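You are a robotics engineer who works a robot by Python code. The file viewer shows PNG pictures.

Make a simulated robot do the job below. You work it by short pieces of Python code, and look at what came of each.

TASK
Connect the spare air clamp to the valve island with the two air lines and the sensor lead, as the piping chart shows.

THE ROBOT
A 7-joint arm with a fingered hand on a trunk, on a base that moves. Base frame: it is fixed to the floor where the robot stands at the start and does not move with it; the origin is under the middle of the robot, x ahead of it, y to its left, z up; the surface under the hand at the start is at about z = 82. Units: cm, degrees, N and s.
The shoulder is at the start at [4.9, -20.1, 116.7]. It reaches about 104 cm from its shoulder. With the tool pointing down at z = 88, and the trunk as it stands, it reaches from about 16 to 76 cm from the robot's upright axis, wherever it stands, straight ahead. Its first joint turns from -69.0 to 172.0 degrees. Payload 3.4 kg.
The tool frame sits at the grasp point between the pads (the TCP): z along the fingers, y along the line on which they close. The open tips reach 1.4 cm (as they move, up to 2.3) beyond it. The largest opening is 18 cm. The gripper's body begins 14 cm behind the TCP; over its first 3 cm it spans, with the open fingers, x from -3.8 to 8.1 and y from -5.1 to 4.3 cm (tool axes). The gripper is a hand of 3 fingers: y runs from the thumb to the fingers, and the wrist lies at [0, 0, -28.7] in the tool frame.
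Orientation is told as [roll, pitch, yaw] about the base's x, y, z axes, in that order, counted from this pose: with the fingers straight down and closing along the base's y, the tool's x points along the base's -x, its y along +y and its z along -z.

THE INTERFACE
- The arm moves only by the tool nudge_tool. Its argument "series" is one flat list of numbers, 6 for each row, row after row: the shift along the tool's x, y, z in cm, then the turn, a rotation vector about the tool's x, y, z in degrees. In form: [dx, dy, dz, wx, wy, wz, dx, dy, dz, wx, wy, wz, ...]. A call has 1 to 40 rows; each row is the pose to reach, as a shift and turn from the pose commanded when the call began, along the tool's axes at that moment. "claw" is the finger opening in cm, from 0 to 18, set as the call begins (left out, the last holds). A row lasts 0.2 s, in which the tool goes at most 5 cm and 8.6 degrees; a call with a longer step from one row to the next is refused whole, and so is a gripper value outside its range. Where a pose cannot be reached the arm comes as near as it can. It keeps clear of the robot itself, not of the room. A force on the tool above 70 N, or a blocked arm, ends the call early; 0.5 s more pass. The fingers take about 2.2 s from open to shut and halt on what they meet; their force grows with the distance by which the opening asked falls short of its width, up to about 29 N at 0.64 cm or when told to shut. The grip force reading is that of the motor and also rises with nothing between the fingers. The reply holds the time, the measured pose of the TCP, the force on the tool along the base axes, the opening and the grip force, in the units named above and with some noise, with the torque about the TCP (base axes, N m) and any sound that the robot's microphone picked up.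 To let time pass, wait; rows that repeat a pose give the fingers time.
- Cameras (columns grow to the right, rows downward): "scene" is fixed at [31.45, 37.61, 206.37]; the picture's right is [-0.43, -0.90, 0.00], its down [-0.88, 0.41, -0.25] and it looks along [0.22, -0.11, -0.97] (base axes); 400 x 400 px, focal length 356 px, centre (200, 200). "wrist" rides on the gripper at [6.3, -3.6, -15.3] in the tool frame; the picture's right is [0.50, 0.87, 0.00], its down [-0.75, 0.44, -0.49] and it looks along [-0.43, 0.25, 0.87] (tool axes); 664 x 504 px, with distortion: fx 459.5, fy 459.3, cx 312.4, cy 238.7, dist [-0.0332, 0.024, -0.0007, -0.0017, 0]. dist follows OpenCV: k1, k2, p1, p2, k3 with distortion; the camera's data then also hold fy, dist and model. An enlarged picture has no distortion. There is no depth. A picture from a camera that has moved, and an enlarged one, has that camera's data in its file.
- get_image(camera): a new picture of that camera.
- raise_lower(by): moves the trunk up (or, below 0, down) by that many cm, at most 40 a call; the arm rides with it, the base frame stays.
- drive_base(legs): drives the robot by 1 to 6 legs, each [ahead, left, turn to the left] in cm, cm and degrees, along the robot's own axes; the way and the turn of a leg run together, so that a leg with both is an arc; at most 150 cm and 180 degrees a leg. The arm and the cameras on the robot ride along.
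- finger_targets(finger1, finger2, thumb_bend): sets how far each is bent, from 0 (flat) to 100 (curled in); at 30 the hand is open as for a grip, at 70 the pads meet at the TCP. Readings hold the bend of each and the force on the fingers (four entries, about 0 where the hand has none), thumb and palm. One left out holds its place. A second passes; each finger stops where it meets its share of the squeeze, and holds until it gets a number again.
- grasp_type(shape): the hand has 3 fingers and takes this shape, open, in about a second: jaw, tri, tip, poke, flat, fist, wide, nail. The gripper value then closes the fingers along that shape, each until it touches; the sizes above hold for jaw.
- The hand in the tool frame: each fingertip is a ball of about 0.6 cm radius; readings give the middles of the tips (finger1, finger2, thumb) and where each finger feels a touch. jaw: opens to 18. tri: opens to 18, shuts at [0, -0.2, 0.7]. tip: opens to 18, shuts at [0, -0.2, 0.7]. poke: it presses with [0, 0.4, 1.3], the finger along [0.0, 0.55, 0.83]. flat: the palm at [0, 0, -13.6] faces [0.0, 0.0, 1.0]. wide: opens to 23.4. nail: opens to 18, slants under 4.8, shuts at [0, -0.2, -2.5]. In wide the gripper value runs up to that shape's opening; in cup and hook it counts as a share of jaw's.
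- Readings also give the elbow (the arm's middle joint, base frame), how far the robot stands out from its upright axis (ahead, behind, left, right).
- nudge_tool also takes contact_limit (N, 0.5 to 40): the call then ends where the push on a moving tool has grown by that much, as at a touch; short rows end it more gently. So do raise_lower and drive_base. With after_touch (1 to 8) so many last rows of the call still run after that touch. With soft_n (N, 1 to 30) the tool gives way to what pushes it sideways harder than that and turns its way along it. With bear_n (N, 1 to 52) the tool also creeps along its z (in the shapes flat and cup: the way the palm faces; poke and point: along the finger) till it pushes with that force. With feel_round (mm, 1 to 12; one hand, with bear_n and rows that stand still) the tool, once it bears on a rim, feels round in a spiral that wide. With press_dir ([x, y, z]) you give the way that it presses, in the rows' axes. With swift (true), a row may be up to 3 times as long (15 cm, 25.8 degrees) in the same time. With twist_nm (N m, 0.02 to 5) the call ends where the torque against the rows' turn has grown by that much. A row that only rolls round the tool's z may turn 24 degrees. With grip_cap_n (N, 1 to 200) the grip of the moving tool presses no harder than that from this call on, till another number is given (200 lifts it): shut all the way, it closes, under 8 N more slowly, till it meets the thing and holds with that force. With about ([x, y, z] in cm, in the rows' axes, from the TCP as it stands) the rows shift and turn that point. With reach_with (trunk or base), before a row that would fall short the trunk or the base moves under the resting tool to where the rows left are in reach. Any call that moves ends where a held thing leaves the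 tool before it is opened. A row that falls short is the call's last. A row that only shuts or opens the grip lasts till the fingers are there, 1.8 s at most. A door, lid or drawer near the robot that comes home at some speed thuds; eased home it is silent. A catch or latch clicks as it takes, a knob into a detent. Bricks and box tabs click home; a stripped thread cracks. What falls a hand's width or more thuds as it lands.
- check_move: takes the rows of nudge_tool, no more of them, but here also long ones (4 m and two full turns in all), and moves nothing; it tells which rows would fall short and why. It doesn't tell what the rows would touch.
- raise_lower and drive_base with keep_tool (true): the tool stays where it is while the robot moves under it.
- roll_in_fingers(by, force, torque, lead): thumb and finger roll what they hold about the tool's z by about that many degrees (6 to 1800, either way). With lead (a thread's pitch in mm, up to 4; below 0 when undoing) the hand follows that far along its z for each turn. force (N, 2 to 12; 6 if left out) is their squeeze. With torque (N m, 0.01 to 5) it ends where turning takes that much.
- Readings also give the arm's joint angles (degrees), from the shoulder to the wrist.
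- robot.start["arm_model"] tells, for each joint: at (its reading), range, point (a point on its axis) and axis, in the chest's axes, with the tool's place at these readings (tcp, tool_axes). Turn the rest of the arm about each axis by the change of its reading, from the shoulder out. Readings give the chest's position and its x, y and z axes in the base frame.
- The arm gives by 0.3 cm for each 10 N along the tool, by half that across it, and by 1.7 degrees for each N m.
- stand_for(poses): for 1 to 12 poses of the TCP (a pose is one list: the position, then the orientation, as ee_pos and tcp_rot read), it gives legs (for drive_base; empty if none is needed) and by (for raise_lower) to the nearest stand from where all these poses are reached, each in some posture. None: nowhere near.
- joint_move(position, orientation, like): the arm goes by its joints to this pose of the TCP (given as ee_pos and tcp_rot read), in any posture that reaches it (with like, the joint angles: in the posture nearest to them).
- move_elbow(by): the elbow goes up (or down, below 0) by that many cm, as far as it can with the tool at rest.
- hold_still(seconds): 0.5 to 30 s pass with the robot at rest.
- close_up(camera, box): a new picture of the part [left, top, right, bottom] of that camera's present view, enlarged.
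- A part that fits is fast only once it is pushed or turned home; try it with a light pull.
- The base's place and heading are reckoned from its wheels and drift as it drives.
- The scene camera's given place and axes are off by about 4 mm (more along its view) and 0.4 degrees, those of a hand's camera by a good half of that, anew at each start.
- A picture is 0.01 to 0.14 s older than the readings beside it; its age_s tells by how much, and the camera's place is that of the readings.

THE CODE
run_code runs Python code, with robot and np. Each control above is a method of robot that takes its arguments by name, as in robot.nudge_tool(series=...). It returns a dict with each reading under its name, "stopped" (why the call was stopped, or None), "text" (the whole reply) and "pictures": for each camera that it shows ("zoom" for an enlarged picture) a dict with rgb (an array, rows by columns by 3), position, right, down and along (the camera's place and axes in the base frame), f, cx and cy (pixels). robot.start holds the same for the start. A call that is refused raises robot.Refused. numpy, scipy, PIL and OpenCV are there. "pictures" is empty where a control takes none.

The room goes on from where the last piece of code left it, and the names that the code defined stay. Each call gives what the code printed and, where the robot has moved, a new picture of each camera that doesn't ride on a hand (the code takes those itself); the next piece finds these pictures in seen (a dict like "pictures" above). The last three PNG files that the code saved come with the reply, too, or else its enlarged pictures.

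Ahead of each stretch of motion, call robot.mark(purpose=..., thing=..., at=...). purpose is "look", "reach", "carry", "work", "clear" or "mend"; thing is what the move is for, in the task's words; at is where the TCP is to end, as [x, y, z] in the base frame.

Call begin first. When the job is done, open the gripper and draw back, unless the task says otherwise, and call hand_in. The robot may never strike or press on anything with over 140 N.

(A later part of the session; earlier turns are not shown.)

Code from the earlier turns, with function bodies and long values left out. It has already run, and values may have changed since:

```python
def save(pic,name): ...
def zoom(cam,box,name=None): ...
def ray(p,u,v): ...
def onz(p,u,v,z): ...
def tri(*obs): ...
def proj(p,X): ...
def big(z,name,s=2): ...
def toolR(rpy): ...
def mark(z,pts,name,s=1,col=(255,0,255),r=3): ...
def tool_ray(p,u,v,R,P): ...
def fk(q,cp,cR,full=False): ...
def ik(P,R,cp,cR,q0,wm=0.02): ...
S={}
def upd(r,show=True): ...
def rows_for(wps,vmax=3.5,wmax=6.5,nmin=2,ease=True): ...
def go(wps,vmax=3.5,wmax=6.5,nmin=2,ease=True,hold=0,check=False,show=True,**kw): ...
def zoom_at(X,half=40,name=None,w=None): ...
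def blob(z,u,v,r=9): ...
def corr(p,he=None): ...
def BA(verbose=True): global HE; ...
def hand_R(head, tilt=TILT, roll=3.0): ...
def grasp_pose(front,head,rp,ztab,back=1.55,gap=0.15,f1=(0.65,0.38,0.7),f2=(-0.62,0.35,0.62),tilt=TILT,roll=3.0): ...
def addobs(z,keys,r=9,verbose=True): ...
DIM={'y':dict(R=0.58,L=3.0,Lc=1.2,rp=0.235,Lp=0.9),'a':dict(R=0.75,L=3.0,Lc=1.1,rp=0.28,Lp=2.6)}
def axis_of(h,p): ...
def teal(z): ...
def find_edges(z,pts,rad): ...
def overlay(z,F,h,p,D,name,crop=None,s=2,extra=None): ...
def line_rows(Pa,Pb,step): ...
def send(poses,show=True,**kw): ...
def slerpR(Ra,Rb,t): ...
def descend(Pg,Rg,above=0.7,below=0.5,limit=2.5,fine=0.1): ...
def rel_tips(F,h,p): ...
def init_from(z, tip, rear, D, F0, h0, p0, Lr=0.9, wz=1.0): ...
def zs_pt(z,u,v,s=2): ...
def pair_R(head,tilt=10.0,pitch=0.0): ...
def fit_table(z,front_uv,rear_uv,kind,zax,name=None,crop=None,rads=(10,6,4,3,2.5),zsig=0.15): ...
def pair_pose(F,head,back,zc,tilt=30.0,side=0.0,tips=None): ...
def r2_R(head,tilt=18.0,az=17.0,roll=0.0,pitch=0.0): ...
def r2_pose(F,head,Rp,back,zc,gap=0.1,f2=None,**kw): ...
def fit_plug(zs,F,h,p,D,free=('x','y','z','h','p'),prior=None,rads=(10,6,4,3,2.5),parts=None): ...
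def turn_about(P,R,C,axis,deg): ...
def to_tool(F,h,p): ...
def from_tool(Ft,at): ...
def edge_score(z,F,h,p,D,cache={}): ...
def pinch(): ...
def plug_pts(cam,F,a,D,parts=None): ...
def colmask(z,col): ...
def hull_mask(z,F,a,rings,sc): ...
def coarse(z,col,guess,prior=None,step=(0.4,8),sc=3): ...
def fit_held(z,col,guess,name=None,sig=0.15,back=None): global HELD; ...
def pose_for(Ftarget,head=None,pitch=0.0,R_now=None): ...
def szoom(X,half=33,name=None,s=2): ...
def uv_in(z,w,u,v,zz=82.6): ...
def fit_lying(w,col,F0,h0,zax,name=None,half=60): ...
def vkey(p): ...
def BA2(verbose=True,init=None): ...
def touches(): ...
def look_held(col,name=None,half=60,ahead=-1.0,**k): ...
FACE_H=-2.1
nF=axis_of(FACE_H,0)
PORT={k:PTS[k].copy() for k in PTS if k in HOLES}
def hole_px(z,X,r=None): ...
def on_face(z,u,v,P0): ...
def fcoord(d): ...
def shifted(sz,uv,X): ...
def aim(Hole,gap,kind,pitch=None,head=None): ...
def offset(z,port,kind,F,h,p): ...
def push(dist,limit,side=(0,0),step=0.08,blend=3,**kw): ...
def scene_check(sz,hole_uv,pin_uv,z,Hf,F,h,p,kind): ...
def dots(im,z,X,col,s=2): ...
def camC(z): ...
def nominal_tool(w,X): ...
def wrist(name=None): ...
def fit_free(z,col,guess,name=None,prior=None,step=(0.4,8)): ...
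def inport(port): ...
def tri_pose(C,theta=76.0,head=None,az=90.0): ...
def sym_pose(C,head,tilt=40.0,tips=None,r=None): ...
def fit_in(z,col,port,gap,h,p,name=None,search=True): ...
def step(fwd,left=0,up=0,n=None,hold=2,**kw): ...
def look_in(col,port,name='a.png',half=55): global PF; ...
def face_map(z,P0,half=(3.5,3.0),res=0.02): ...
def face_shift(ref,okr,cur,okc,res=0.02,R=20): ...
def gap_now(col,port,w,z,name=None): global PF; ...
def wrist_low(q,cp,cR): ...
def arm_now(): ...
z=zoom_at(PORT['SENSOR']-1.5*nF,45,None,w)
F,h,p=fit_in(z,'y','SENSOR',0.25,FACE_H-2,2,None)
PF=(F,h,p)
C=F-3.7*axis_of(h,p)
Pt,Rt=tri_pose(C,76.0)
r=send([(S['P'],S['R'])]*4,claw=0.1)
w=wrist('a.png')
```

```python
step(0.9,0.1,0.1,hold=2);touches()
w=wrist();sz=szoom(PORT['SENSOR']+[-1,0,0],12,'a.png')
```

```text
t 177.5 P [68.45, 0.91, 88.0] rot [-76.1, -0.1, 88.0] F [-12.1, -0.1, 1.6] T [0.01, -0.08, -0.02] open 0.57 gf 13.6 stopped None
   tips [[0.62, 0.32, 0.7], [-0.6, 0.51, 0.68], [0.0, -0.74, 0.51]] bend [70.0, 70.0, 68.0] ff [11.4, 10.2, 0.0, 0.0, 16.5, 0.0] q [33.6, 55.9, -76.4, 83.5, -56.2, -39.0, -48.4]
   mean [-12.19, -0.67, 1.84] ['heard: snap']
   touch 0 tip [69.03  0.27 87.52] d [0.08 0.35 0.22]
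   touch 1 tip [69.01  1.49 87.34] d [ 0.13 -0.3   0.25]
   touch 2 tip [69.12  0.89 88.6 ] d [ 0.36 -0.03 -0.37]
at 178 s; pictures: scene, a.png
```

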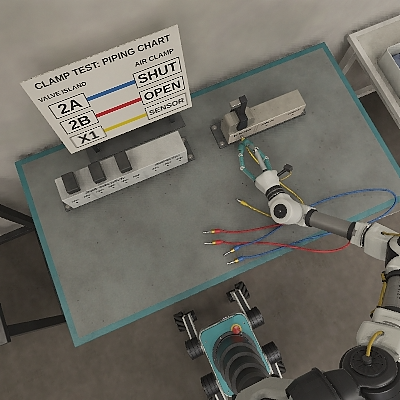

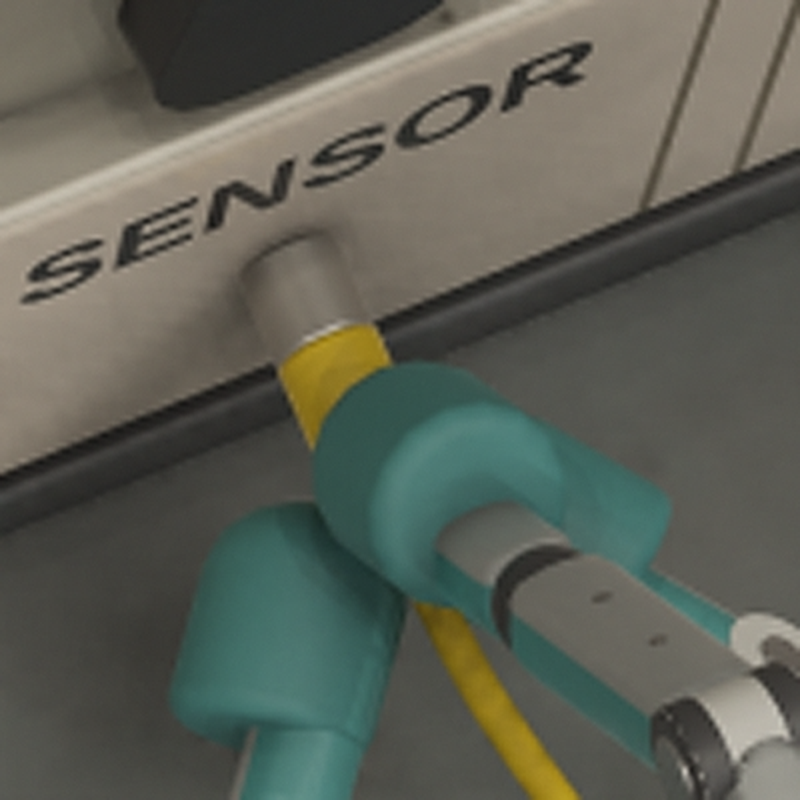

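```python
robot.mark(purpose='work',thing='sensor lead plug in SENSOR, light pull',at=[float(x) for x in S['P']-0.4*nF])
step(-1.05,-0.05,-0.05,hold=2);touches()
w=wrist();sz=szoom(PORT['SENSOR']+[-1,0,0],12,'a.png')
```

```text
t 179.8 P [68.38, 0.74, 88.1] rot [-76.2, -0.2, 87.9] F [5.7, -0.6, 0.7] T [0.0, -0.04, 0.01] open 0.46 gf 13.1 stopped None
   tips [[0.62, 0.32, 0.7], [-0.72, 0.34, 0.64], [0.04, -0.72, 0.63]] bend [70.0, 70.0, 68.0] ff [8.3, 7.7, 0.0, 0.1, 7.8, 0.0] q [33.1, 56.3, -76.2, 84.1, -56.6, -39.4, -48.1]
   mean [4.67, -0.24, 0.56] []
   touch 0 tip [68.96  0.1  87.62] d [0.12 0.34 0.22]
   touch 1 tip [68.95  1.44 87.62] d [ 0.08 -0.36  0.21]
   touch 2 tip [69.16  0.67 88.65] d [ 0.2   0.1  -0.15]
at 180 s; pictures: scene, a.png
```

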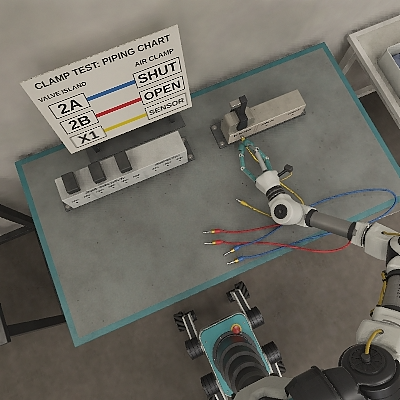

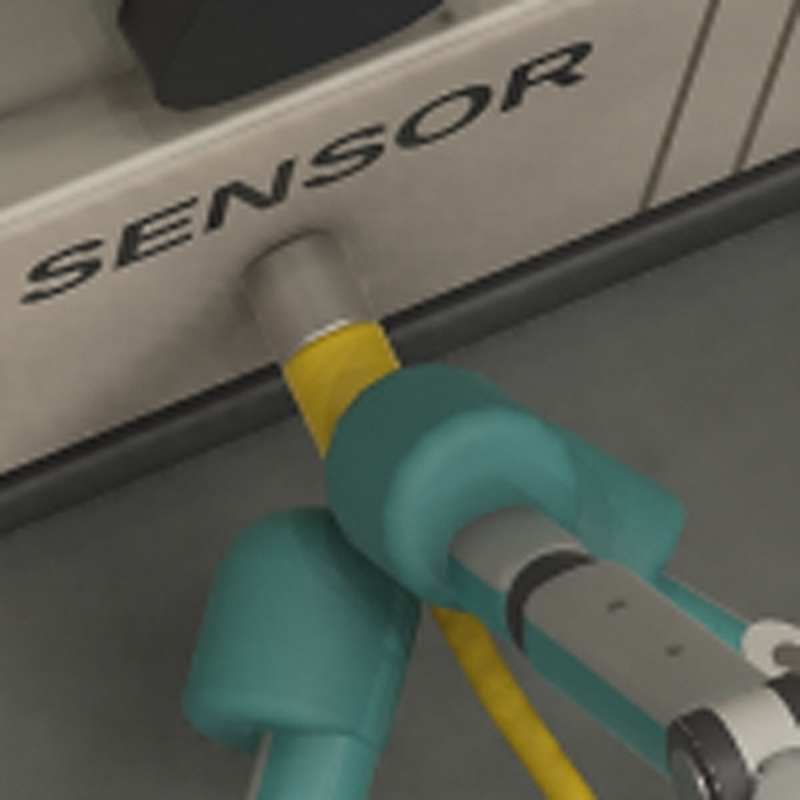

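```python
robot.mark(purpose='clear',thing='sensor lead plug in SENSOR',at=[float(x) for x in S['P']+[-2.5,0,5]])
send([(S['P']+0.25*nF,S['R'])]*3,claw=3.6)
go([(S['P']+[-0.5,0,2.5],S['R']),(S['P']+[-2.5,0.5,5.5],S['R'])],vmax=1.5)
r=upd(robot.finger_targets(finger1=100,finger2=62,thumb_bend=61))
sz=szoom(np.array([48,5,82.]),80,'a.png')
SOFF=np.array([-1.03,-0.39,0])
```

```text
t 180.8 P [68.39, 0.84, 88.1] rot [-76.1, -0.2, 88.0] F [0.1, -0.7, -0.7] T [-0.01, -0.02, -0.02] open 3.69 gf 0.1 stopped None
   tips [[2.26, 1.25, 0.65], [-2.18, 1.18, 0.71], [0.0, -2.46, 0.72]] bend [62.0, 62.0, 62.0] ff [0.1, 0.0, 0.0, 0.0, 0.0, 0.0] q [33.2, 56.3, -76.3, 84.2, -56.2, -39.3, -48.5]
t 182.6 P [65.83, 1.27, 93.48] rot [-76.1, -0.2, 87.9] F [0.4, 0.4, 0.3] T [0.0, -0.03, -0.04] open 3.64 gf 0.1 stopped None
   tips [[2.09, 1.17, 0.77], [-2.18, 1.18, 0.71], [0.0, -2.46, 0.72]] bend [62.0, 62.0, 62.0] ff [0.0, 0.0, 0.0, 0.1, 0.1, 0.1] q [33.2, 62.6, -75.8, 97.1, -48.2, -43.1, -57.1]
t 184.0 P [65.8, 1.31, 93.49] rot [-76.1, -0.2, 88.0] F [0.6, 0.6, 0.1] T [-0.02, 0.0, 0.06] open 1.59 gf 0.0 stopped None
   tips [[-1.8, -0.98, -1.18], [-2.18, 1.18, 0.71], [-0.03, -2.48, 0.72]] bend [80.0, 62.0, 61.0] ff [0.0, 0.0, 0.1, 0.0, 0.0, 0.0] q [33.1, 62.6, -75.8, 97.1, -48.3, -43.2, -57.0]
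at 184 s; pictures: scene, a.png
```

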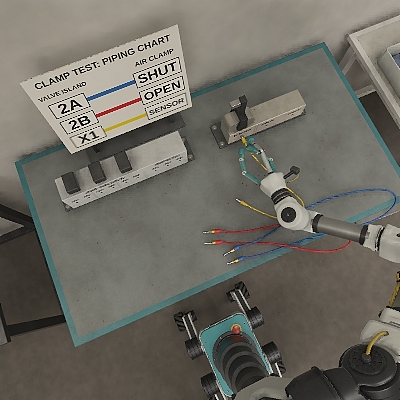

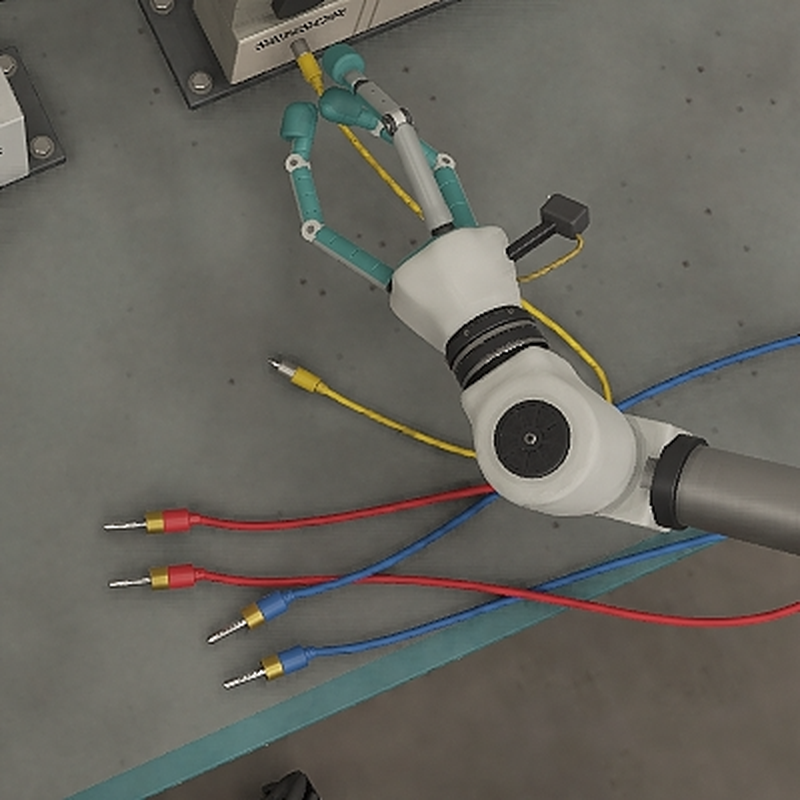

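```python
def scene_plug(sz,tip,rear,kind,zax):
    D=DIM[kind];T=onz(sz,*zs_pt(sz,*tip),zax)+SOFF;B=onz(sz,*zs_pt(sz,*rear),zax)+SOFF
    hd=np.degrees(np.arctan2(*(T-B)[[1,0]]));F=B+(D['L']+D.get('Lr',0.9))*axis_of(hd,0);print('scene plug',F,round(hd,1),np.linalg.norm(T-B).round(2));return F,hd
Fy,hy=scene_plug(sz,(271,361),(327,391),'y',82.6)
KW=dict(tilt=26.0,az=5.0,roll=-9.0)
F2=(-0.28,0.2,0.6)
Pg,Rg=r2_pose(Fy,hy,0.59,2.0,82.85,gap=-0.2,f2=F2,**KW)
wps=[((S['P']+Pg)/2+[0,0,4.0],slerpR(S['R'],Rg,0.65)),(Pg+[0,0,2.6],Rg)]
go(wps,check=True)
robot.mark(purpose='reach',thing='sensor lead, second plug',at=[float(x) for x in Pg])
go(wps,vmax=2.0,wmax=6,grip_cap_n=4)
r=upd(robot.finger_targets(finger1=100,finger2=71,thumb_bend=61))
w=wrist('a.png');F,h,p=fit_lying(w,'y',Fy,hy,82.6,'b.png')
```

```text
scene plug [53.25 11.4  82.6 ] 35.4 4.53
13 every row is in reach
fingertips at the last pose, as now bent (base frame): [[52.0, 10.9, 87.9], [51.6, 13.0, 85.9], [52.7, 8.8, 85.8]]
t 187.9 P [50.59, 10.56, 85.86] rot [-12.4, -24.5, 45.1] F [0.0, -1.5, -0.2] T [-0.02, 0.0, -0.02] open 4.83 gf 0.1 stopped None
   tips [[-3.8, -2.24, -4.3], [-2.18, 1.18, 0.71], [-0.03, -2.48, 0.72]] bend [92.0, 62.0, 61.0] ff [0.1, 0.1, 0.0, 0.1, 0.0, 0.0] q [41.7, 66.5, -76.5, 126.1, 33.3, -58.0, -62.3]
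t 189.3 P [50.58, 10.55, 85.9] rot [-12.5, -24.5, 45.1] F [0.1, 0.2, -0.9] T [0.05, 0.03, -0.01] open 5.56 gf 0.0 stopped None
   tips [[-3.89, -2.24, -5.21], [-1.02, 0.55, 0.75], [-0.03, -2.48, 0.72]] bend [94.0, 68.0, 61.0] ff [0.0, 0.0, 0.0, 0.0, 0.0, 0.1] q [41.7, 66.5, -76.5, 126.1, 33.3, -58.0, -62.3]
lying [52.76 11.46 82.58] 35.5 0.3 {'n': 107, 'med': 0.22, 'sd': array([0.02, 0.02, 0.03, 0.08, 0.27])} | tips [-1.1   1.13  2.85 -1.78 -1.97  3.06]
at 189 s; pictures: scene, a.png, b.png
```

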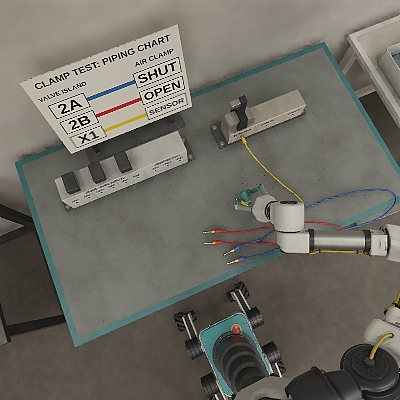

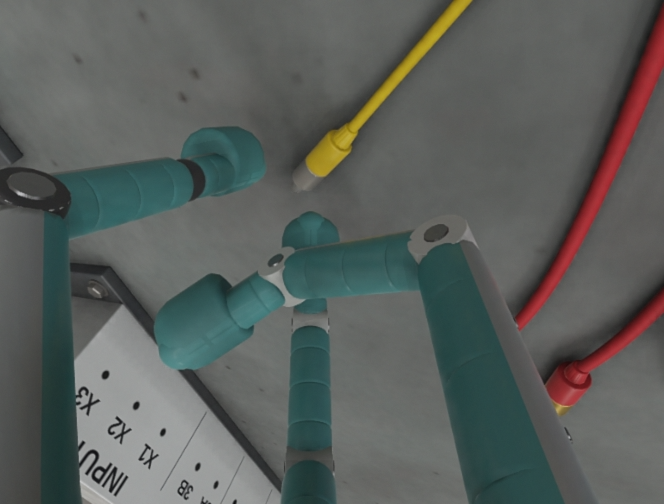

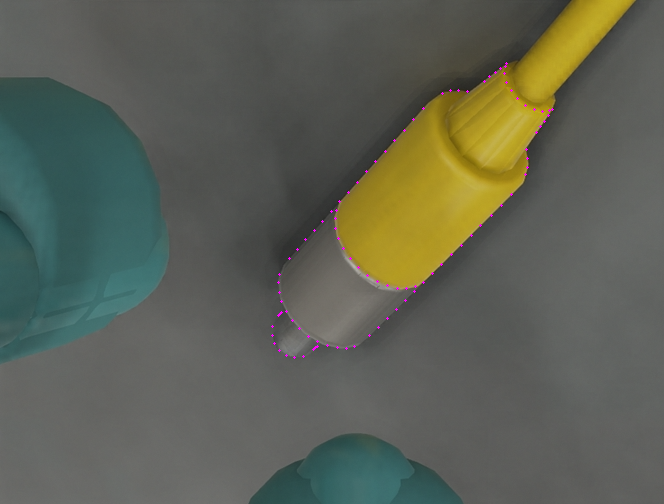

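```python
Fy,hy=F,h
Pg,Rg=r2_pose(Fy,hy,0.59,2.1,Fy[2]+0.42,gap=-0.08,f2=F2,**KW)
robot.mark(purpose='reach',thing='sensor lead, second plug',at=[float(x) for x in Pg])
send([(q,Rg) for q in line_rows(S['P'],Pg+[0,0,1.0],0.45)+line_rows(Pg+[0,0,1.0],Pg,0.25)],contact_limit=2.5,grip_cap_n=8);touches()
w=wrist();print(rel_tips(Fy,hy,0)[1:].ravel())
r=upd(robot.finger_targets(finger1=100,finger2=71,thumb_bend=69)); print(r.get('mean force'));touches()
w=wrist();z=zoom_at(Fy-1.0*axis_of(hy,0),60,None,w)
F,h,p=fit_held(z,'y',(Fy,hy,0),'a.png',sig=0.4)
```

```text
t 191.3 P [50.25, 10.78, 83.61] rot [-12.4, -24.5, 45.7] F [0.4, 0.5, -0.6] T [0.0, -0.05, 0.01] open 7.08 gf 0.1 stopped None
   tips [[-3.8, -2.2, -6.87], [-0.29, 0.14, 0.63], [-0.03, -2.48, 0.72]] bend [100.0, 71.0, 61.0] ff [0.1, 0.1, 0.1, 0.0, 0.1, 0.0] q [39.7, 65.4, -77.3, 124.2, 30.8, -56.0, -62.0]
[-1.9   0.91  0.58 -1.88 -1.71  0.91]
t 192.7 P [50.25, 10.77, 83.66] rot [-12.4, -24.5, 45.7] F [0.5, -0.5, 1.3] T [-0.01, -0.03, 0.01] open 7.19 gf 2.9 stopped None
   tips [[-3.8, -2.2, -6.87], [-0.42, 0.36, 0.59], [-0.02, -1.3, 0.75]] bend [100.0, 70.0, 68.0] ff [0.0, 2.5, 0.0, 0.0, 3.4, 0.0] q [39.7, 65.5, -77.3, 124.2, 30.7, -56.0, -62.0]
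[0.15, 0.07, 0.18]
   touch 1 tip [50.55 11.39 83.24] d [ 0.44 -0.2  -0.43]
   touch 2 tip [51.42  9.92 83.26] d [-0.15  0.32 -0.32]
held: front [52.81 11.5  82.53] head 29.6 pitch 0.8 {'n': 69, 'med': 0.26, 'sd': array([0.04, 0.03, 0.04, 0.11, 0.33])} | in tool [-1.62 -0.76  2.21] [-0.88 -0.19  0.44] | tips [-1.98  0.93  0.75 -1.95 -0.79  0.77]
at 193 s; pictures: scene, a.png
```

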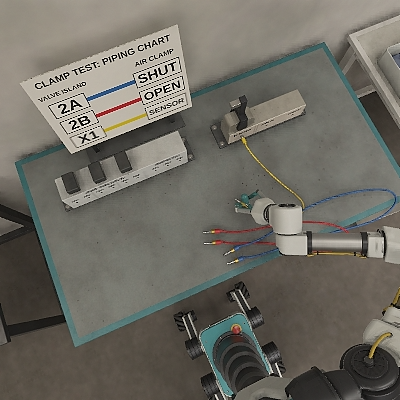

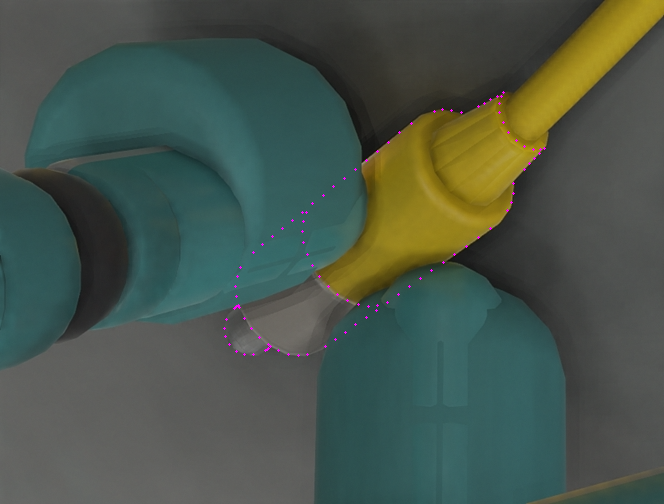

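```python
r=upd(robot.finger_targets(finger1=100,finger2=71,thumb_bend=62))
w=wrist();F,h,p=fit_lying(w,'y',F,(h+hy)/2,82.58)
Fy,hy=F,h
KW=dict(tilt=26.0,az=5.0,roll=-10.0)
Pg,Rg=r2_pose(Fy,hy,0.59,2.1,Fy[2]+0.25,gap=0.0,f2=F2,**KW)
L=line_rows(S['P'],np.r_[Pg[:2],S['P'][2]],0.2)
send([(q,Rg) for q in L+line_rows(L[-1],Pg-[0,0,0.5],0.08)],contact_limit=2.0);touches()
w=wrist();print(rel_tips(Fy,hy,0)[1:].ravel())
r=upd(robot.finger_targets(finger1=100,finger2=71,thumb_bend=69)); print(r.get('mean force'));touches()
w=wrist();z=zoom_at(Fy-1.0*axis_of(hy,0),60,None,w)
F,h,p=fit_held(z,'y',(Fy,hy,0),'a.png',sig=0.4)
```

```text
t 193.9 P [50.22, 10.77, 83.58] rot [-12.4, -24.5, 45.7] F [0.5, -0.8, 0.0] T [-0.04, 0.02, 0.02] open 7.15 gf 0.1 stopped None
   tips [[-3.8, -2.2, -6.87], [-0.31, 0.21, 0.62], [0.1, -2.57, 0.82]] bend [100.0, 71.0, 62.0] ff [0.1, 0.0, 0.0, 0.0, 0.1, 0.1] q [39.7, 65.5, -77.3, 124.1, 30.8, -56.0, -62.0]
lying [52.95 11.08 82.56] 27.8 0.2 {'n': 107, 'med': 0.22, 'sd': array([0.02, 0.02, 0.02, 0.08, 0.22])} | tips [-2.02  1.15  0.58 -1.69 -1.64  0.78]
t 196.6 P [50.08, 10.94, 83.18] rot [-13.5, -24.4, 38.1] F [0.4, 0.2, 2.1] T [-0.01, 0.0, 0.0] open 7.13 gf 1.2 stopped stopped in row 11: the force on the tool changed by as much as was asked; the commanded pose now lies on the row's line, as far along as the tool got
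   tips [[-3.8, -2.2, -6.87], [-0.33, 0.09, 0.62], [-0.04, -2.53, 0.82]] bend [100.0, 71.0, 62.0] ff [0.0, 2.9, 0.0, 0.1, 0.1, 0.0] q [37.4, 62.9, -76.6, 124.6, 24.6, -61.8, -52.0]
   touch 1 tip [50.55 11.24 82.75] d [-0.16  0.13 -0.84]
[-1.91  1.04  0.26 -1.88 -1.59  0.52]
t 198.0 P [50.12, 10.77, 83.2] rot [-13.6, -24.4, 38.1] F [-1.3, -0.9, 3.9] T [-0.03, -0.02, 0.01] open 7.22 gf 5.5 stopped None
   tips [[-3.8, -2.2, -6.87], [-0.27, 0.14, 0.55], [0.04, -1.64, 0.9]] bend [100.0, 71.0, 67.0] ff [0.0, 5.4, 0.1, 0.0, 5.0, 0.0] q [37.4, 62.9, -76.6, 124.6, 24.6, -61.9, -52.0]
[0.16, -0.59, 3.27]
   touch 1 tip [50.49 11.07 82.79] d [ 0.13 -0.21 -0.38]
   touch 2 tip [51.36  9.45 82.74] d [-0.14  0.29 -0.11]
held: front [53.04 11.27 82.54] head 28.3 pitch 0.8 {'n': 74, 'med': 0.29, 'sd': array([0.04, 0.02, 0.04, 0.09, 0.29])} | in tool [-1.98 -0.86  1.92] [-0.9  -0.07  0.42] | tips [-2.19  0.93  0.32 -2.2  -0.91  0.27]
at 198 s; pictures: scene, a.png
```

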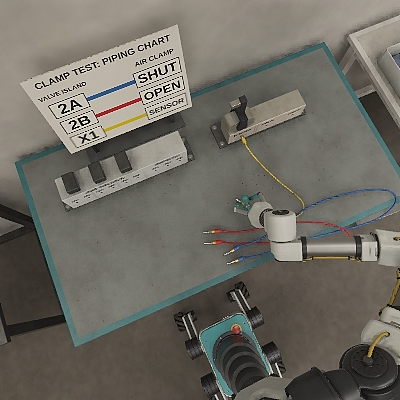

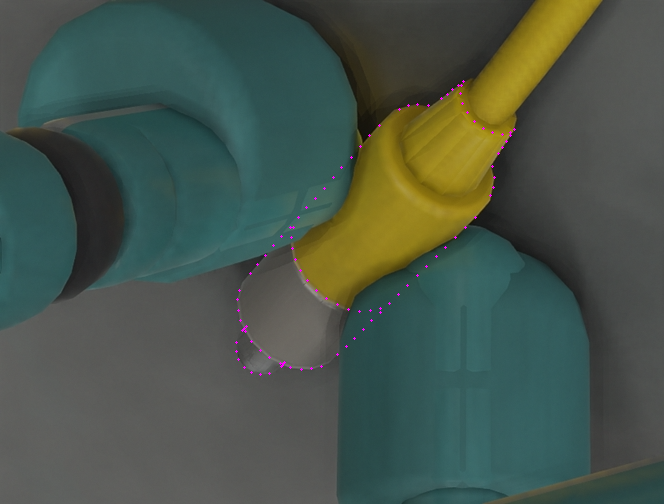

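```python
import inspect, time
w=wrist('w.png')
sc=robot.get_image(camera='scene')['pictures']['scene'];big(sc,'sc.png',2)
sz=szoom(np.array([52,18,82.5]),60,'sz.png',2)
print(S['r']['text'])
```

```text
time_s: 198.0
ee_pos: [50.12, 10.77, 83.2]
tcp_rot: [-13.6, -24.4, 38.1]
ft_force: [-1.3, -0.9, 3.9]
mean force: [0.16, -0.59, 3.27]
ft_torque: [-0.03, -0.02, 0.01]
opening: 7.22
gripper_force: 5.5
shape: fingers
bend: [100.0, 71.0, 67.0]
finger forces: [0.0, 5.4, 0.1, 0.0, 5.0, 0.0]
fingertips: [[-3.8, -2.2, -6.87], [-0.27, 0.14, 0.55], [0.04, -1.64, 0.9]]
touch: [-, [-0.09, -0.02, 0.93], [0.02, -1.31, 0.95]]
joint angles: [37.4, 62.9, -76.6, 124.6, 24.6, -61.9, -52.0]
elbow: [13.62, -17.71, 116.87]
trunk travel left (down, up): [-43.2, 11.0]
robot x, y, heading: [-1.47, 35.22, -0.4]
stands out: [53.5, 25.6, 25.7, 61.0]
chest position: [-0.54, 34.62, 132.65]
chest axes: [[0.9999, -0.0052, -0.0087], [0.0052, 1.0, 0.0049], [0.0087, -0.0049, 0.9999]]
at 198 s; pictures: w.png, sc.png, sz.png
```

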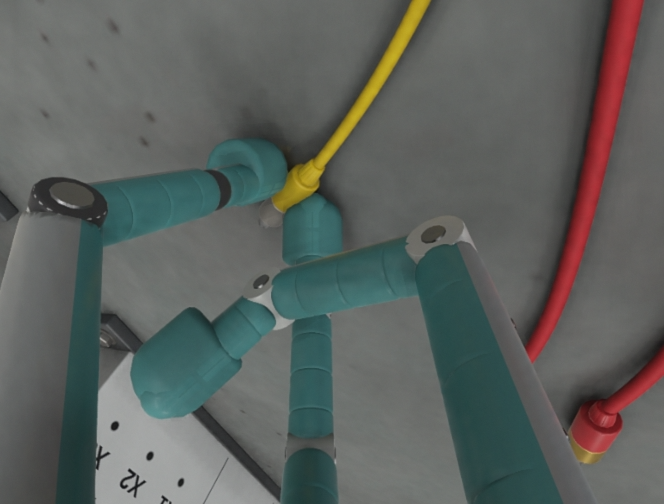

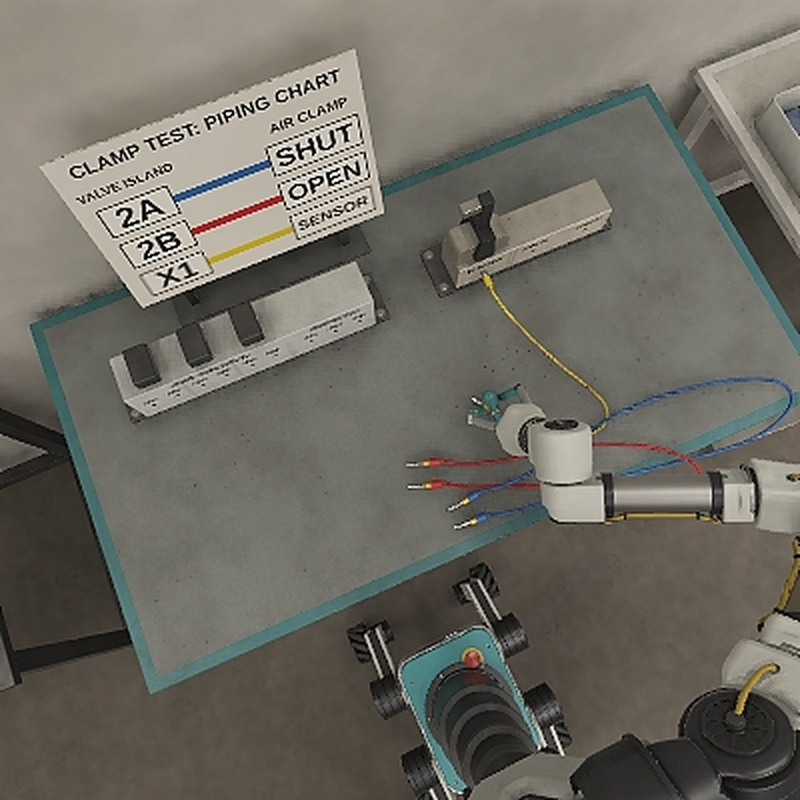

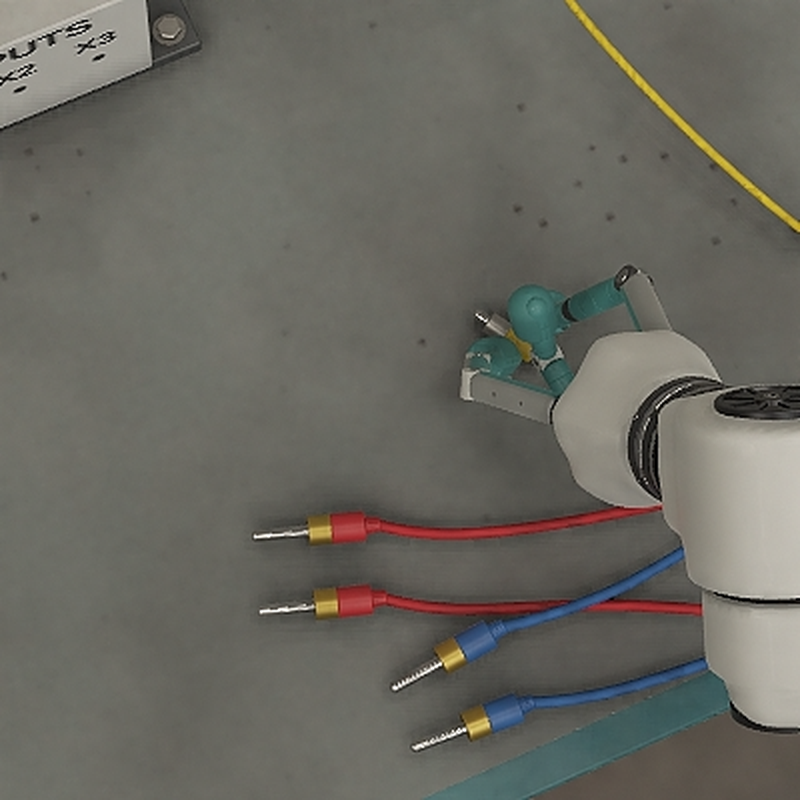

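```python
w,z,F,h,p=look_held('y','h.png')
touches()
print(KW,F2, S['P'], pinch())
```

```text
held: front [53.03 11.27 82.55] head 28.3 pitch 0.7 {'n': 76, 'med': 0.23, 'sd': array([0.04, 0.02, 0.03, 0.08, 0.28])} | in tool [-1.97 -0.86  1.91] [-0.9  -0.07  0.43] | tips [-2.19  0.93  0.31 -2.19 -0.91  0.26]
   touch 1 tip [50.66 11.05 82.83] d [ 0.13 -0.21 -0.38]
   touch 2 tip [51.53  9.43 82.77] d [-0.14  0.29 -0.11]
{'tilt': 26.0, 'az': 5.0, 'roll': -10.0} (-0.28, 0.2, 0.6) [50.28 10.75 83.24] [51.09 10.24 82.8 ]
at 198 s; pictures: h.png
```

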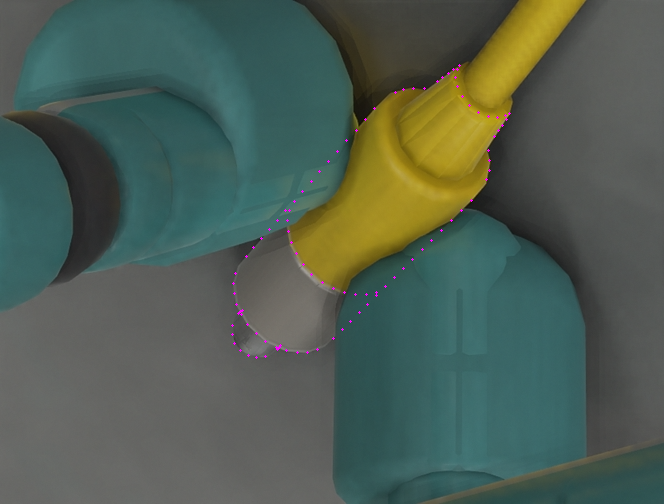

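```python
robot.mark(purpose='carry',thing='sensor lead plug to X1',at=[69.5,33.6,88.6])
P0=S['P'].copy()
send([(P0+[0,0,dz],S['R']) for dz in (0.15,0.4,0.8,1.3)],grip_cap_n=200)
w,z,F,h,p=look_held('y','h.png');touches()
```

```text
t 199.6 P [50.19, 10.94, 84.32] rot [-13.5, -24.5, 38.2] F [0.7, -0.4, 0.4] T [-0.02, -0.02, 0.02] open 7.07 gf 0.2 stopped stopped in row 4: the held thing left the tool; the commanded pose is now the measured one
   tips [[-3.8, -2.2, -6.87], [-0.31, -1.19, 0.16], [-0.07, 0.34, 0.35]] bend [100.0, 73.0, 75.0] ff [0.0, 0.1, 0.0, 0.1, 0.0, 0.0] q [38.1, 63.4, -76.2, 125.8, 25.7, -62.9, -52.2]
held: front [52.58 11.64 83.59] head 26.4 pitch -13.1 {'n': 11, 'med': 0.0, 'sd': array([0.21, 0.21, 0.3 , 5.55, 7.64])} | in tool [-2.01 -0.55  1.73] [-0.78 -0.05  0.63] | tips [-2.27 -0.71  0.32 -2.42  0.71 -0.32]
at 200 s; pictures: scene, h.png
```

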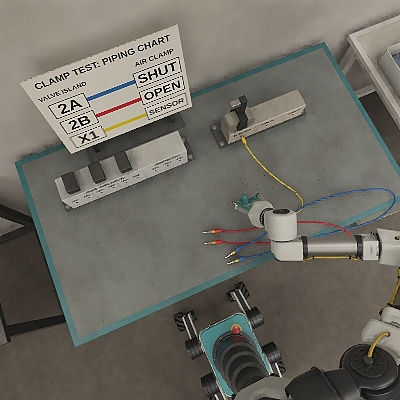

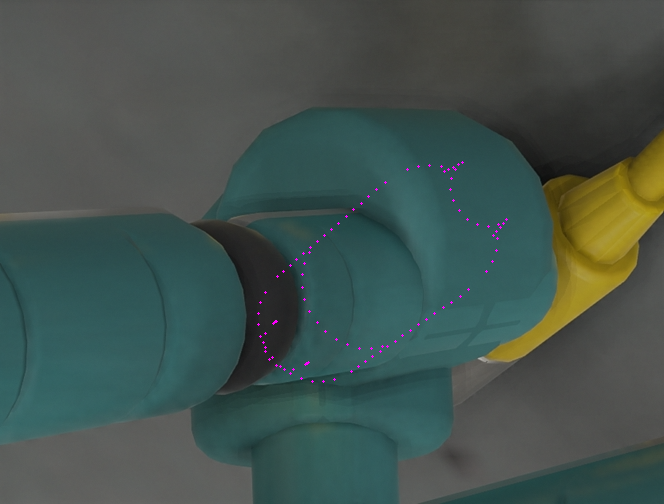

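```python
w=wrist('w.png')
sz=szoom(np.array([52,12,82.5]),33,'sz.png',2)
import linecache
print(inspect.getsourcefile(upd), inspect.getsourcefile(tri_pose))
keys=[k for k in linecache.cache if not str(k).startswith('/usr') and 'site-packages' not in str(k)]
print(len(keys),keys[:5],keys[-5:])
```

```text
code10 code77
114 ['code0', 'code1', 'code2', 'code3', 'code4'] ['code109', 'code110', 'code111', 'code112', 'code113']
at 200 s; pictures: w.png, sz.png
```

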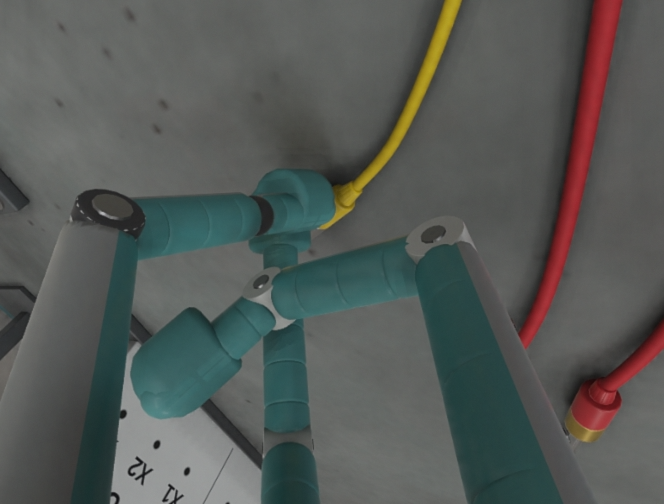

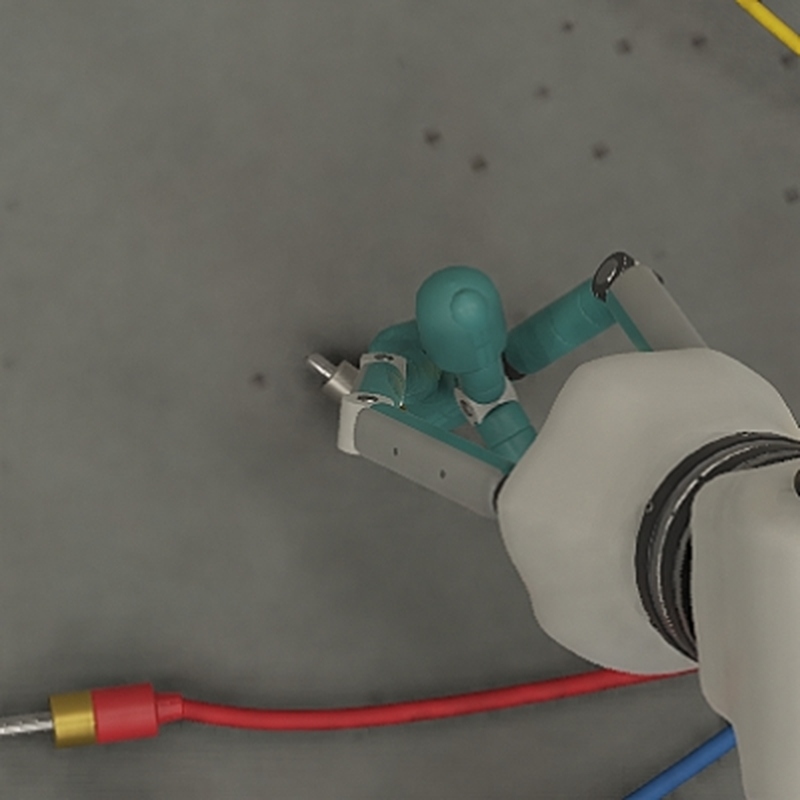

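```python
robot.mark(purpose='mend',thing='sensor lead, second plug',at=[float(x) for x in S['P']])
r=upd(robot.finger_targets(finger1=100,finger2=66,thumb_bend=61));touches()
w=wrist('a.png')
```

```text
t 200.9 P [50.24, 10.97, 84.33] rot [-13.5, -24.5, 38.2] F [-0.9, -0.7, 0.5] T [0.0, 0.01, -0.01] open 7.06 gf 0.1 stopped None
   tips [[-3.8, -2.2, -6.87], [-1.41, 0.91, 0.82], [-0.03, -2.55, 0.7]] bend [100.0, 65.0, 61.0] ff [0.0, 0.1, 0.0, 0.0, 0.1, 0.0] q [38.1, 63.3, -76.2, 125.7, 25.8, -63.0, -52.2]
at 201 s; pictures: scene, a.png
```

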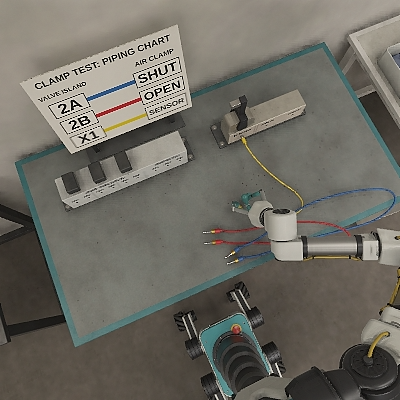

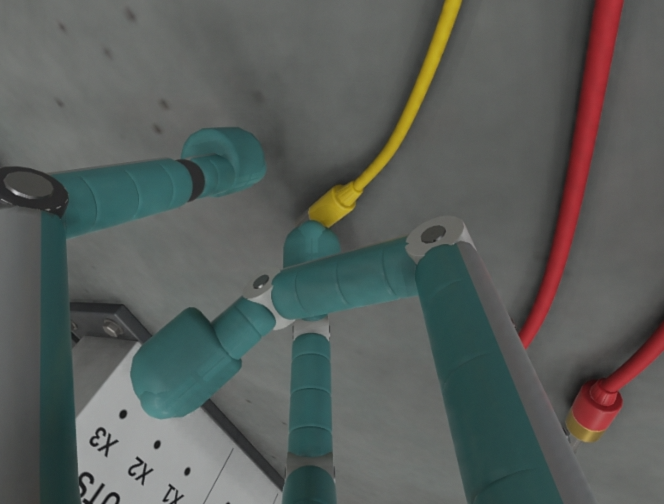

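```python
A=onz(w,352,191,82.6)
F0=A+3.5*axis_of(38,0)
F,h,p=fit_lying(w,'y',F0,38,82.58,'a.png')
sz=szoom(np.array([52,12,82.5]),22,'b.png',2)
print(A,F0)
```

```text
lying [52.42 12.97 82.57] 25.8 0.8 {'n': 68, 'med': 0.22, 'sd': array([0.03, 0.02, 0.03, 0.13, 0.35])} | tips [-1.49  0.15  1.29 -2.37 -3.46  1.58]
[49.29 11.44 82.6 ] [52.05 13.59 82.6 ]
at 201 s; pictures: a.png, b.png
```

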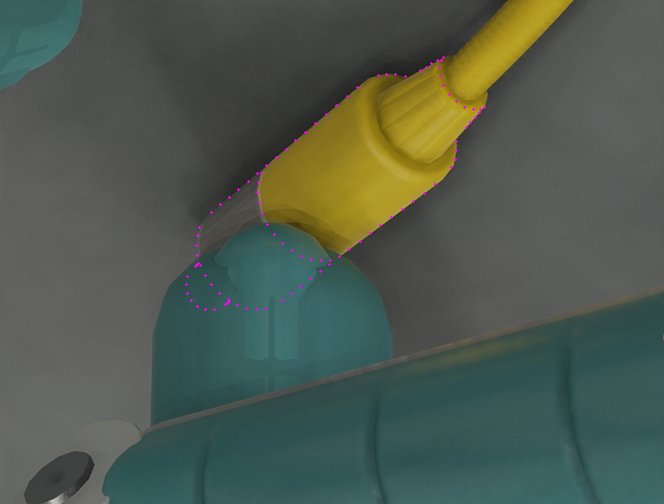

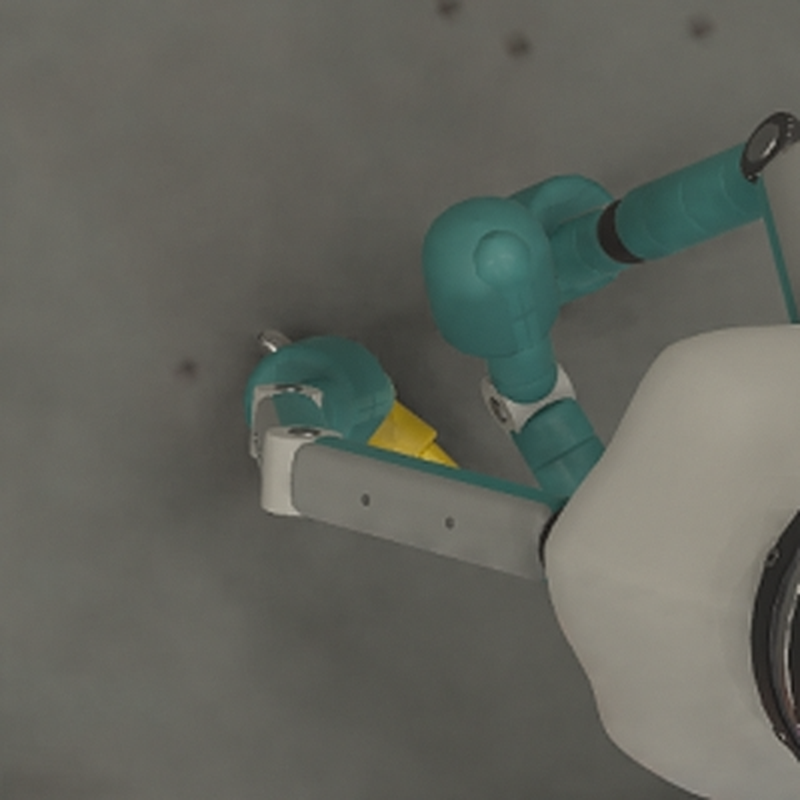

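```python
Fy,hy=F,h
Pg,Rg=r2_pose(Fy,hy,0.59,2.1,Fy[2]+0.25,gap=0.0,f2=F2,**KW)
robot.mark(purpose='mend',thing='sensor lead, second plug',at=[float(x) for x in Pg])
go([(Pg+[0,0,1.3],Rg)],vmax=0.7)
r=upd(robot.finger_targets(finger1=100,finger2=71,thumb_bend=62))
w=wrist();F,h,p=fit_lying(w,'y',Fy,hy,82.58)
Fy,hy=F,h
Pg,Rg=r2_pose(Fy,hy,0.59,2.1,Fy[2]+0.25,gap=0.0,**KW)
send([(q,Rg) for q in line_rows(S['P'],Pg+[0,0,0.4],0.3)+line_rows(Pg+[0,0,0.4],Pg-[0,0,0.8],0.08)],contact_limit=5.0);touches()
w=wrist();F,h,p=fit_lying(w,'y',Fy,hy,82.58,'a.png')
```

```text
t 202.6 P [49.59, 12.83, 84.6] rot [-13.1, -24.5, 36.1] F [0.2, 0.0, -0.5] T [0.05, 0.0, 0.01] open 7.06 gf 0.1 stopped None
   tips [[-3.8, -2.2, -6.87], [-1.23, 0.84, 0.63], [-0.03, -2.55, 0.7]] bend [100.0, 66.0, 61.0] ff [0.0, 0.0, 0.1, 0.0, 0.0, 0.0] q [38.0, 60.8, -76.2, 127.2, 24.3, -67.1, -48.9]
t 203.5 P [49.59, 12.82, 84.58] rot [-13.1, -24.5, 36.1] F [0.2, 0.7, 0.0] T [0.01, 0.0, 0.0] open 7.04 gf 0.1 stopped None
   tips [[-3.8, -2.2, -6.87], [-0.34, 0.25, 0.42], [0.0, -2.44, 0.68]] bend [100.0, 71.0, 61.0] ff [0.0, 0.0, 0.0, 0.0, 0.0, 0.0] q [38.0, 60.9, -76.2, 127.2, 24.3, -67.1, -48.9]
lying [52.62 12.99 82.49] 25.9 0.7 {'n': 105, 'med': 0.23, 'sd': array([0.03, 0.02, 0.03, 0.08, 0.26])} | tips [-2.18  1.32  1.82 -2.16 -1.4   2.01]
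t 206.7 P [49.78, 12.75, 83.19] rot [-13.6, -24.8, 36.3] F [0.2, 0.2, 1.4] T [0.0, -0.03, 0.02] open 7.04 gf 0.4 stopped stopped in row 13: the force on the tool changed by as much as was asked; the commanded pose now lies on the row's line, as far along as the tool got
   tips [[-3.8, -2.2, -6.87], [-0.11, 0.26, 0.47], [0.0, -2.44, 0.68]] bend [100.0, 71.0, 61.0] ff [0.0, 1.9, 0.0, 0.0, 0.0, 0.0] q [36.7, 60.1, -76.6, 125.2, 22.2, -65.5, -48.6]
   touch 1 tip [49.95 13.05 82.77] d [ 0.09  0.17 -0.73]
lying [52.66 13.   82.41] 26.9 0.4 {'n': 101, 'med': 0.25, 'sd': array([0.03, 0.02, 0.03, 0.08, 0.27])} | tips [-2.23  1.29  0.22 -2.07 -1.4   0.57]
at 207 s; pictures: scene, a.png
```

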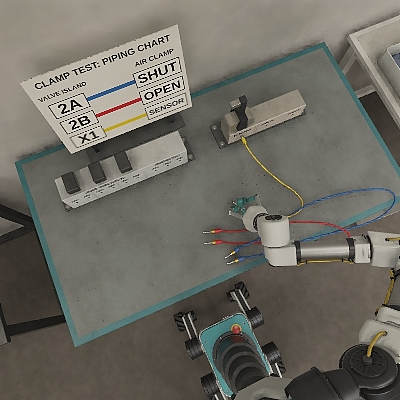

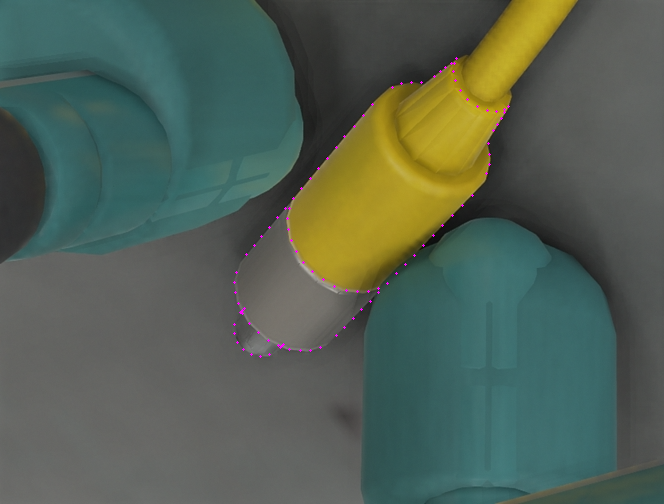

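```python
Fy,hy=np.r_[F[:2],82.49],h
P0=S['P'].copy();l=axis_of(hy+90,0)
r=send([(P0+t*(np.array([0,0,-0.5])-0.1*l),S['R']) for t in (0.25,0.5,0.75,1,1,1)]);touches();print(r.get('mean force'))
w=wrist();print(rel_tips(Fy,hy,0)[1:].ravel())
r=upd(robot.finger_targets(finger1=100,finger2=71,thumb_bend=70)); print(r.get('mean force'));touches()
w=wrist();z=zoom_at(Fy-1.0*axis_of(hy,0),60,None,w)
F,h,p=fit_held(z,'y',(Fy,hy,0),'a.png',sig=0.4)
```

```text
t 208.7 P [49.7, 12.89, 83.04] rot [-13.7, -25.0, 36.5] F [-3.4, 1.2, 10.0] T [-0.03, -0.09, 0.02] open 7.09 gf 6.4 stopped None
   tips [[-3.8, -2.2, -6.87], [-0.07, -0.58, 0.51], [0.03, -2.55, 0.74]] bend [100.0, 72.0, 61.0] ff [0.0, 10.3, 0.0, 0.1, 1.8, 0.1] q [36.5, 60.1, -76.6, 124.8, 22.0, -65.0, -48.7]
   touch 1 tip [50.28 12.47 82.75] d [ 0.03 -0.04 -0.59]
   touch 2 tip [51.3  10.77 82.92] d [-0.01  0.34 -0.15]
[-0.47, 1.14, 10.16]
[-2.25  0.25  0.15 -2.12 -1.72  0.34]
t 210.5 P [50.25, 12.6, 83.22] rot [-13.9, -25.4, 36.3] F [0.4, -3.4, 13.6] T [0.15, -0.1, 0.02] open 7.09 gf 15.7 stopped None
   tips [[-3.8, -2.2, -6.87], [-0.92, 1.02, 0.71], [0.0, -0.47, 0.58]] bend [100.0, 67.0, 69.0] ff [0.0, 22.5, 0.0, 0.1, 9.7, 0.0] q [36.5, 60.3, -76.4, 124.8, 21.8, -64.7, -48.6]
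[1.45, -2.44, 11.97]
   touch 1 tip [50.76 13.99 82.77] d [-0.06  0.07 -0.56]
   touch 2 tip [50.76 12.23 82.81] d [ 0.03  0.29 -0.06]
held: front [52.14 13.49 82.59] head 15.1 pitch 0.8 {'n': 73, 'med': 0.24, 'sd': array([0.03, 0.02, 0.03, 0.12, 0.27])} | in tool [-1.76  0.02  1.59] [-0.85 -0.26  0.46] | tips [-1.38  0.74  0.22 -1.84 -0.96  0.27]
at 211 s; pictures: scene, a.png
```

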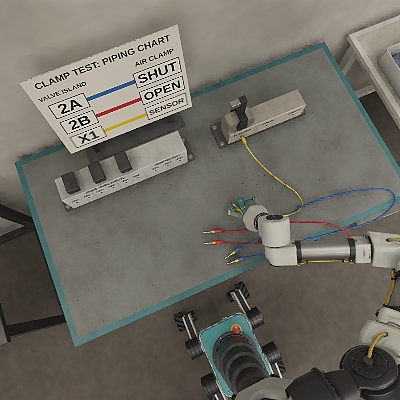

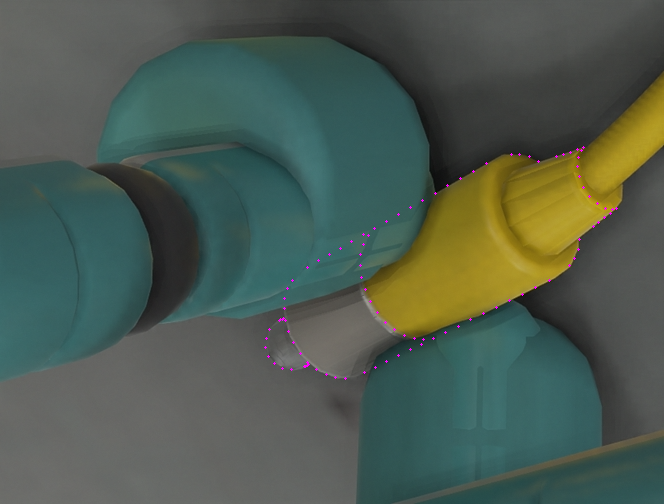

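```python
robot.mark(purpose='carry',thing='sensor lead plug to X1',at=[69.5,33.6,88.6])
P0=np.array(S['r']['ee_pos']);S['P']=P0.copy()
r=send([(P0+[0,0,dz],S['R']) for dz in (-0.25,0.0,0.3,0.7,1.2)]);touches()
w,z,F,h,p=look_held('y','a.png',sig=0.4)
```

```text
t 212.9 P [49.99, 12.76, 83.88] rot [-13.5, -24.8, 36.4] F [0.2, 0.0, 1.9] T [-0.04, -0.04, -0.01] open 7.02 gf 1.4 stopped None
   tips [[-3.8, -2.2, -6.87], [0.48, 0.78, 0.64], [0.01, -0.71, 0.53]] bend [100.0, 72.0, 68.0] ff [0.0, 0.9, 0.0, 0.0, 2.7, 0.0] q [37.2, 60.5, -76.2, 125.9, 23.0, -66.1, -48.9]
   touch 1 tip [49.55 13.19 82.95] d [ 0.43 -0.28 -0.27]
   touch 2 tip [50.58 12.19 83.56] d [-0.08  0.11 -0.46]
held: front [52.22 12.67 82.64] head 17.9 pitch -3.4 {'n': 31, 'med': 0.31, 'sd': array([0.08, 0.06, 0.12, 0.48, 1.12])} | in tool [-1.16 -0.82  2.04] [-0.84 -0.2   0.51] | tips [-2.41  1.19  0.06 -1.78 -0.08  0.71]
at 213 s; pictures: scene, a.png
```

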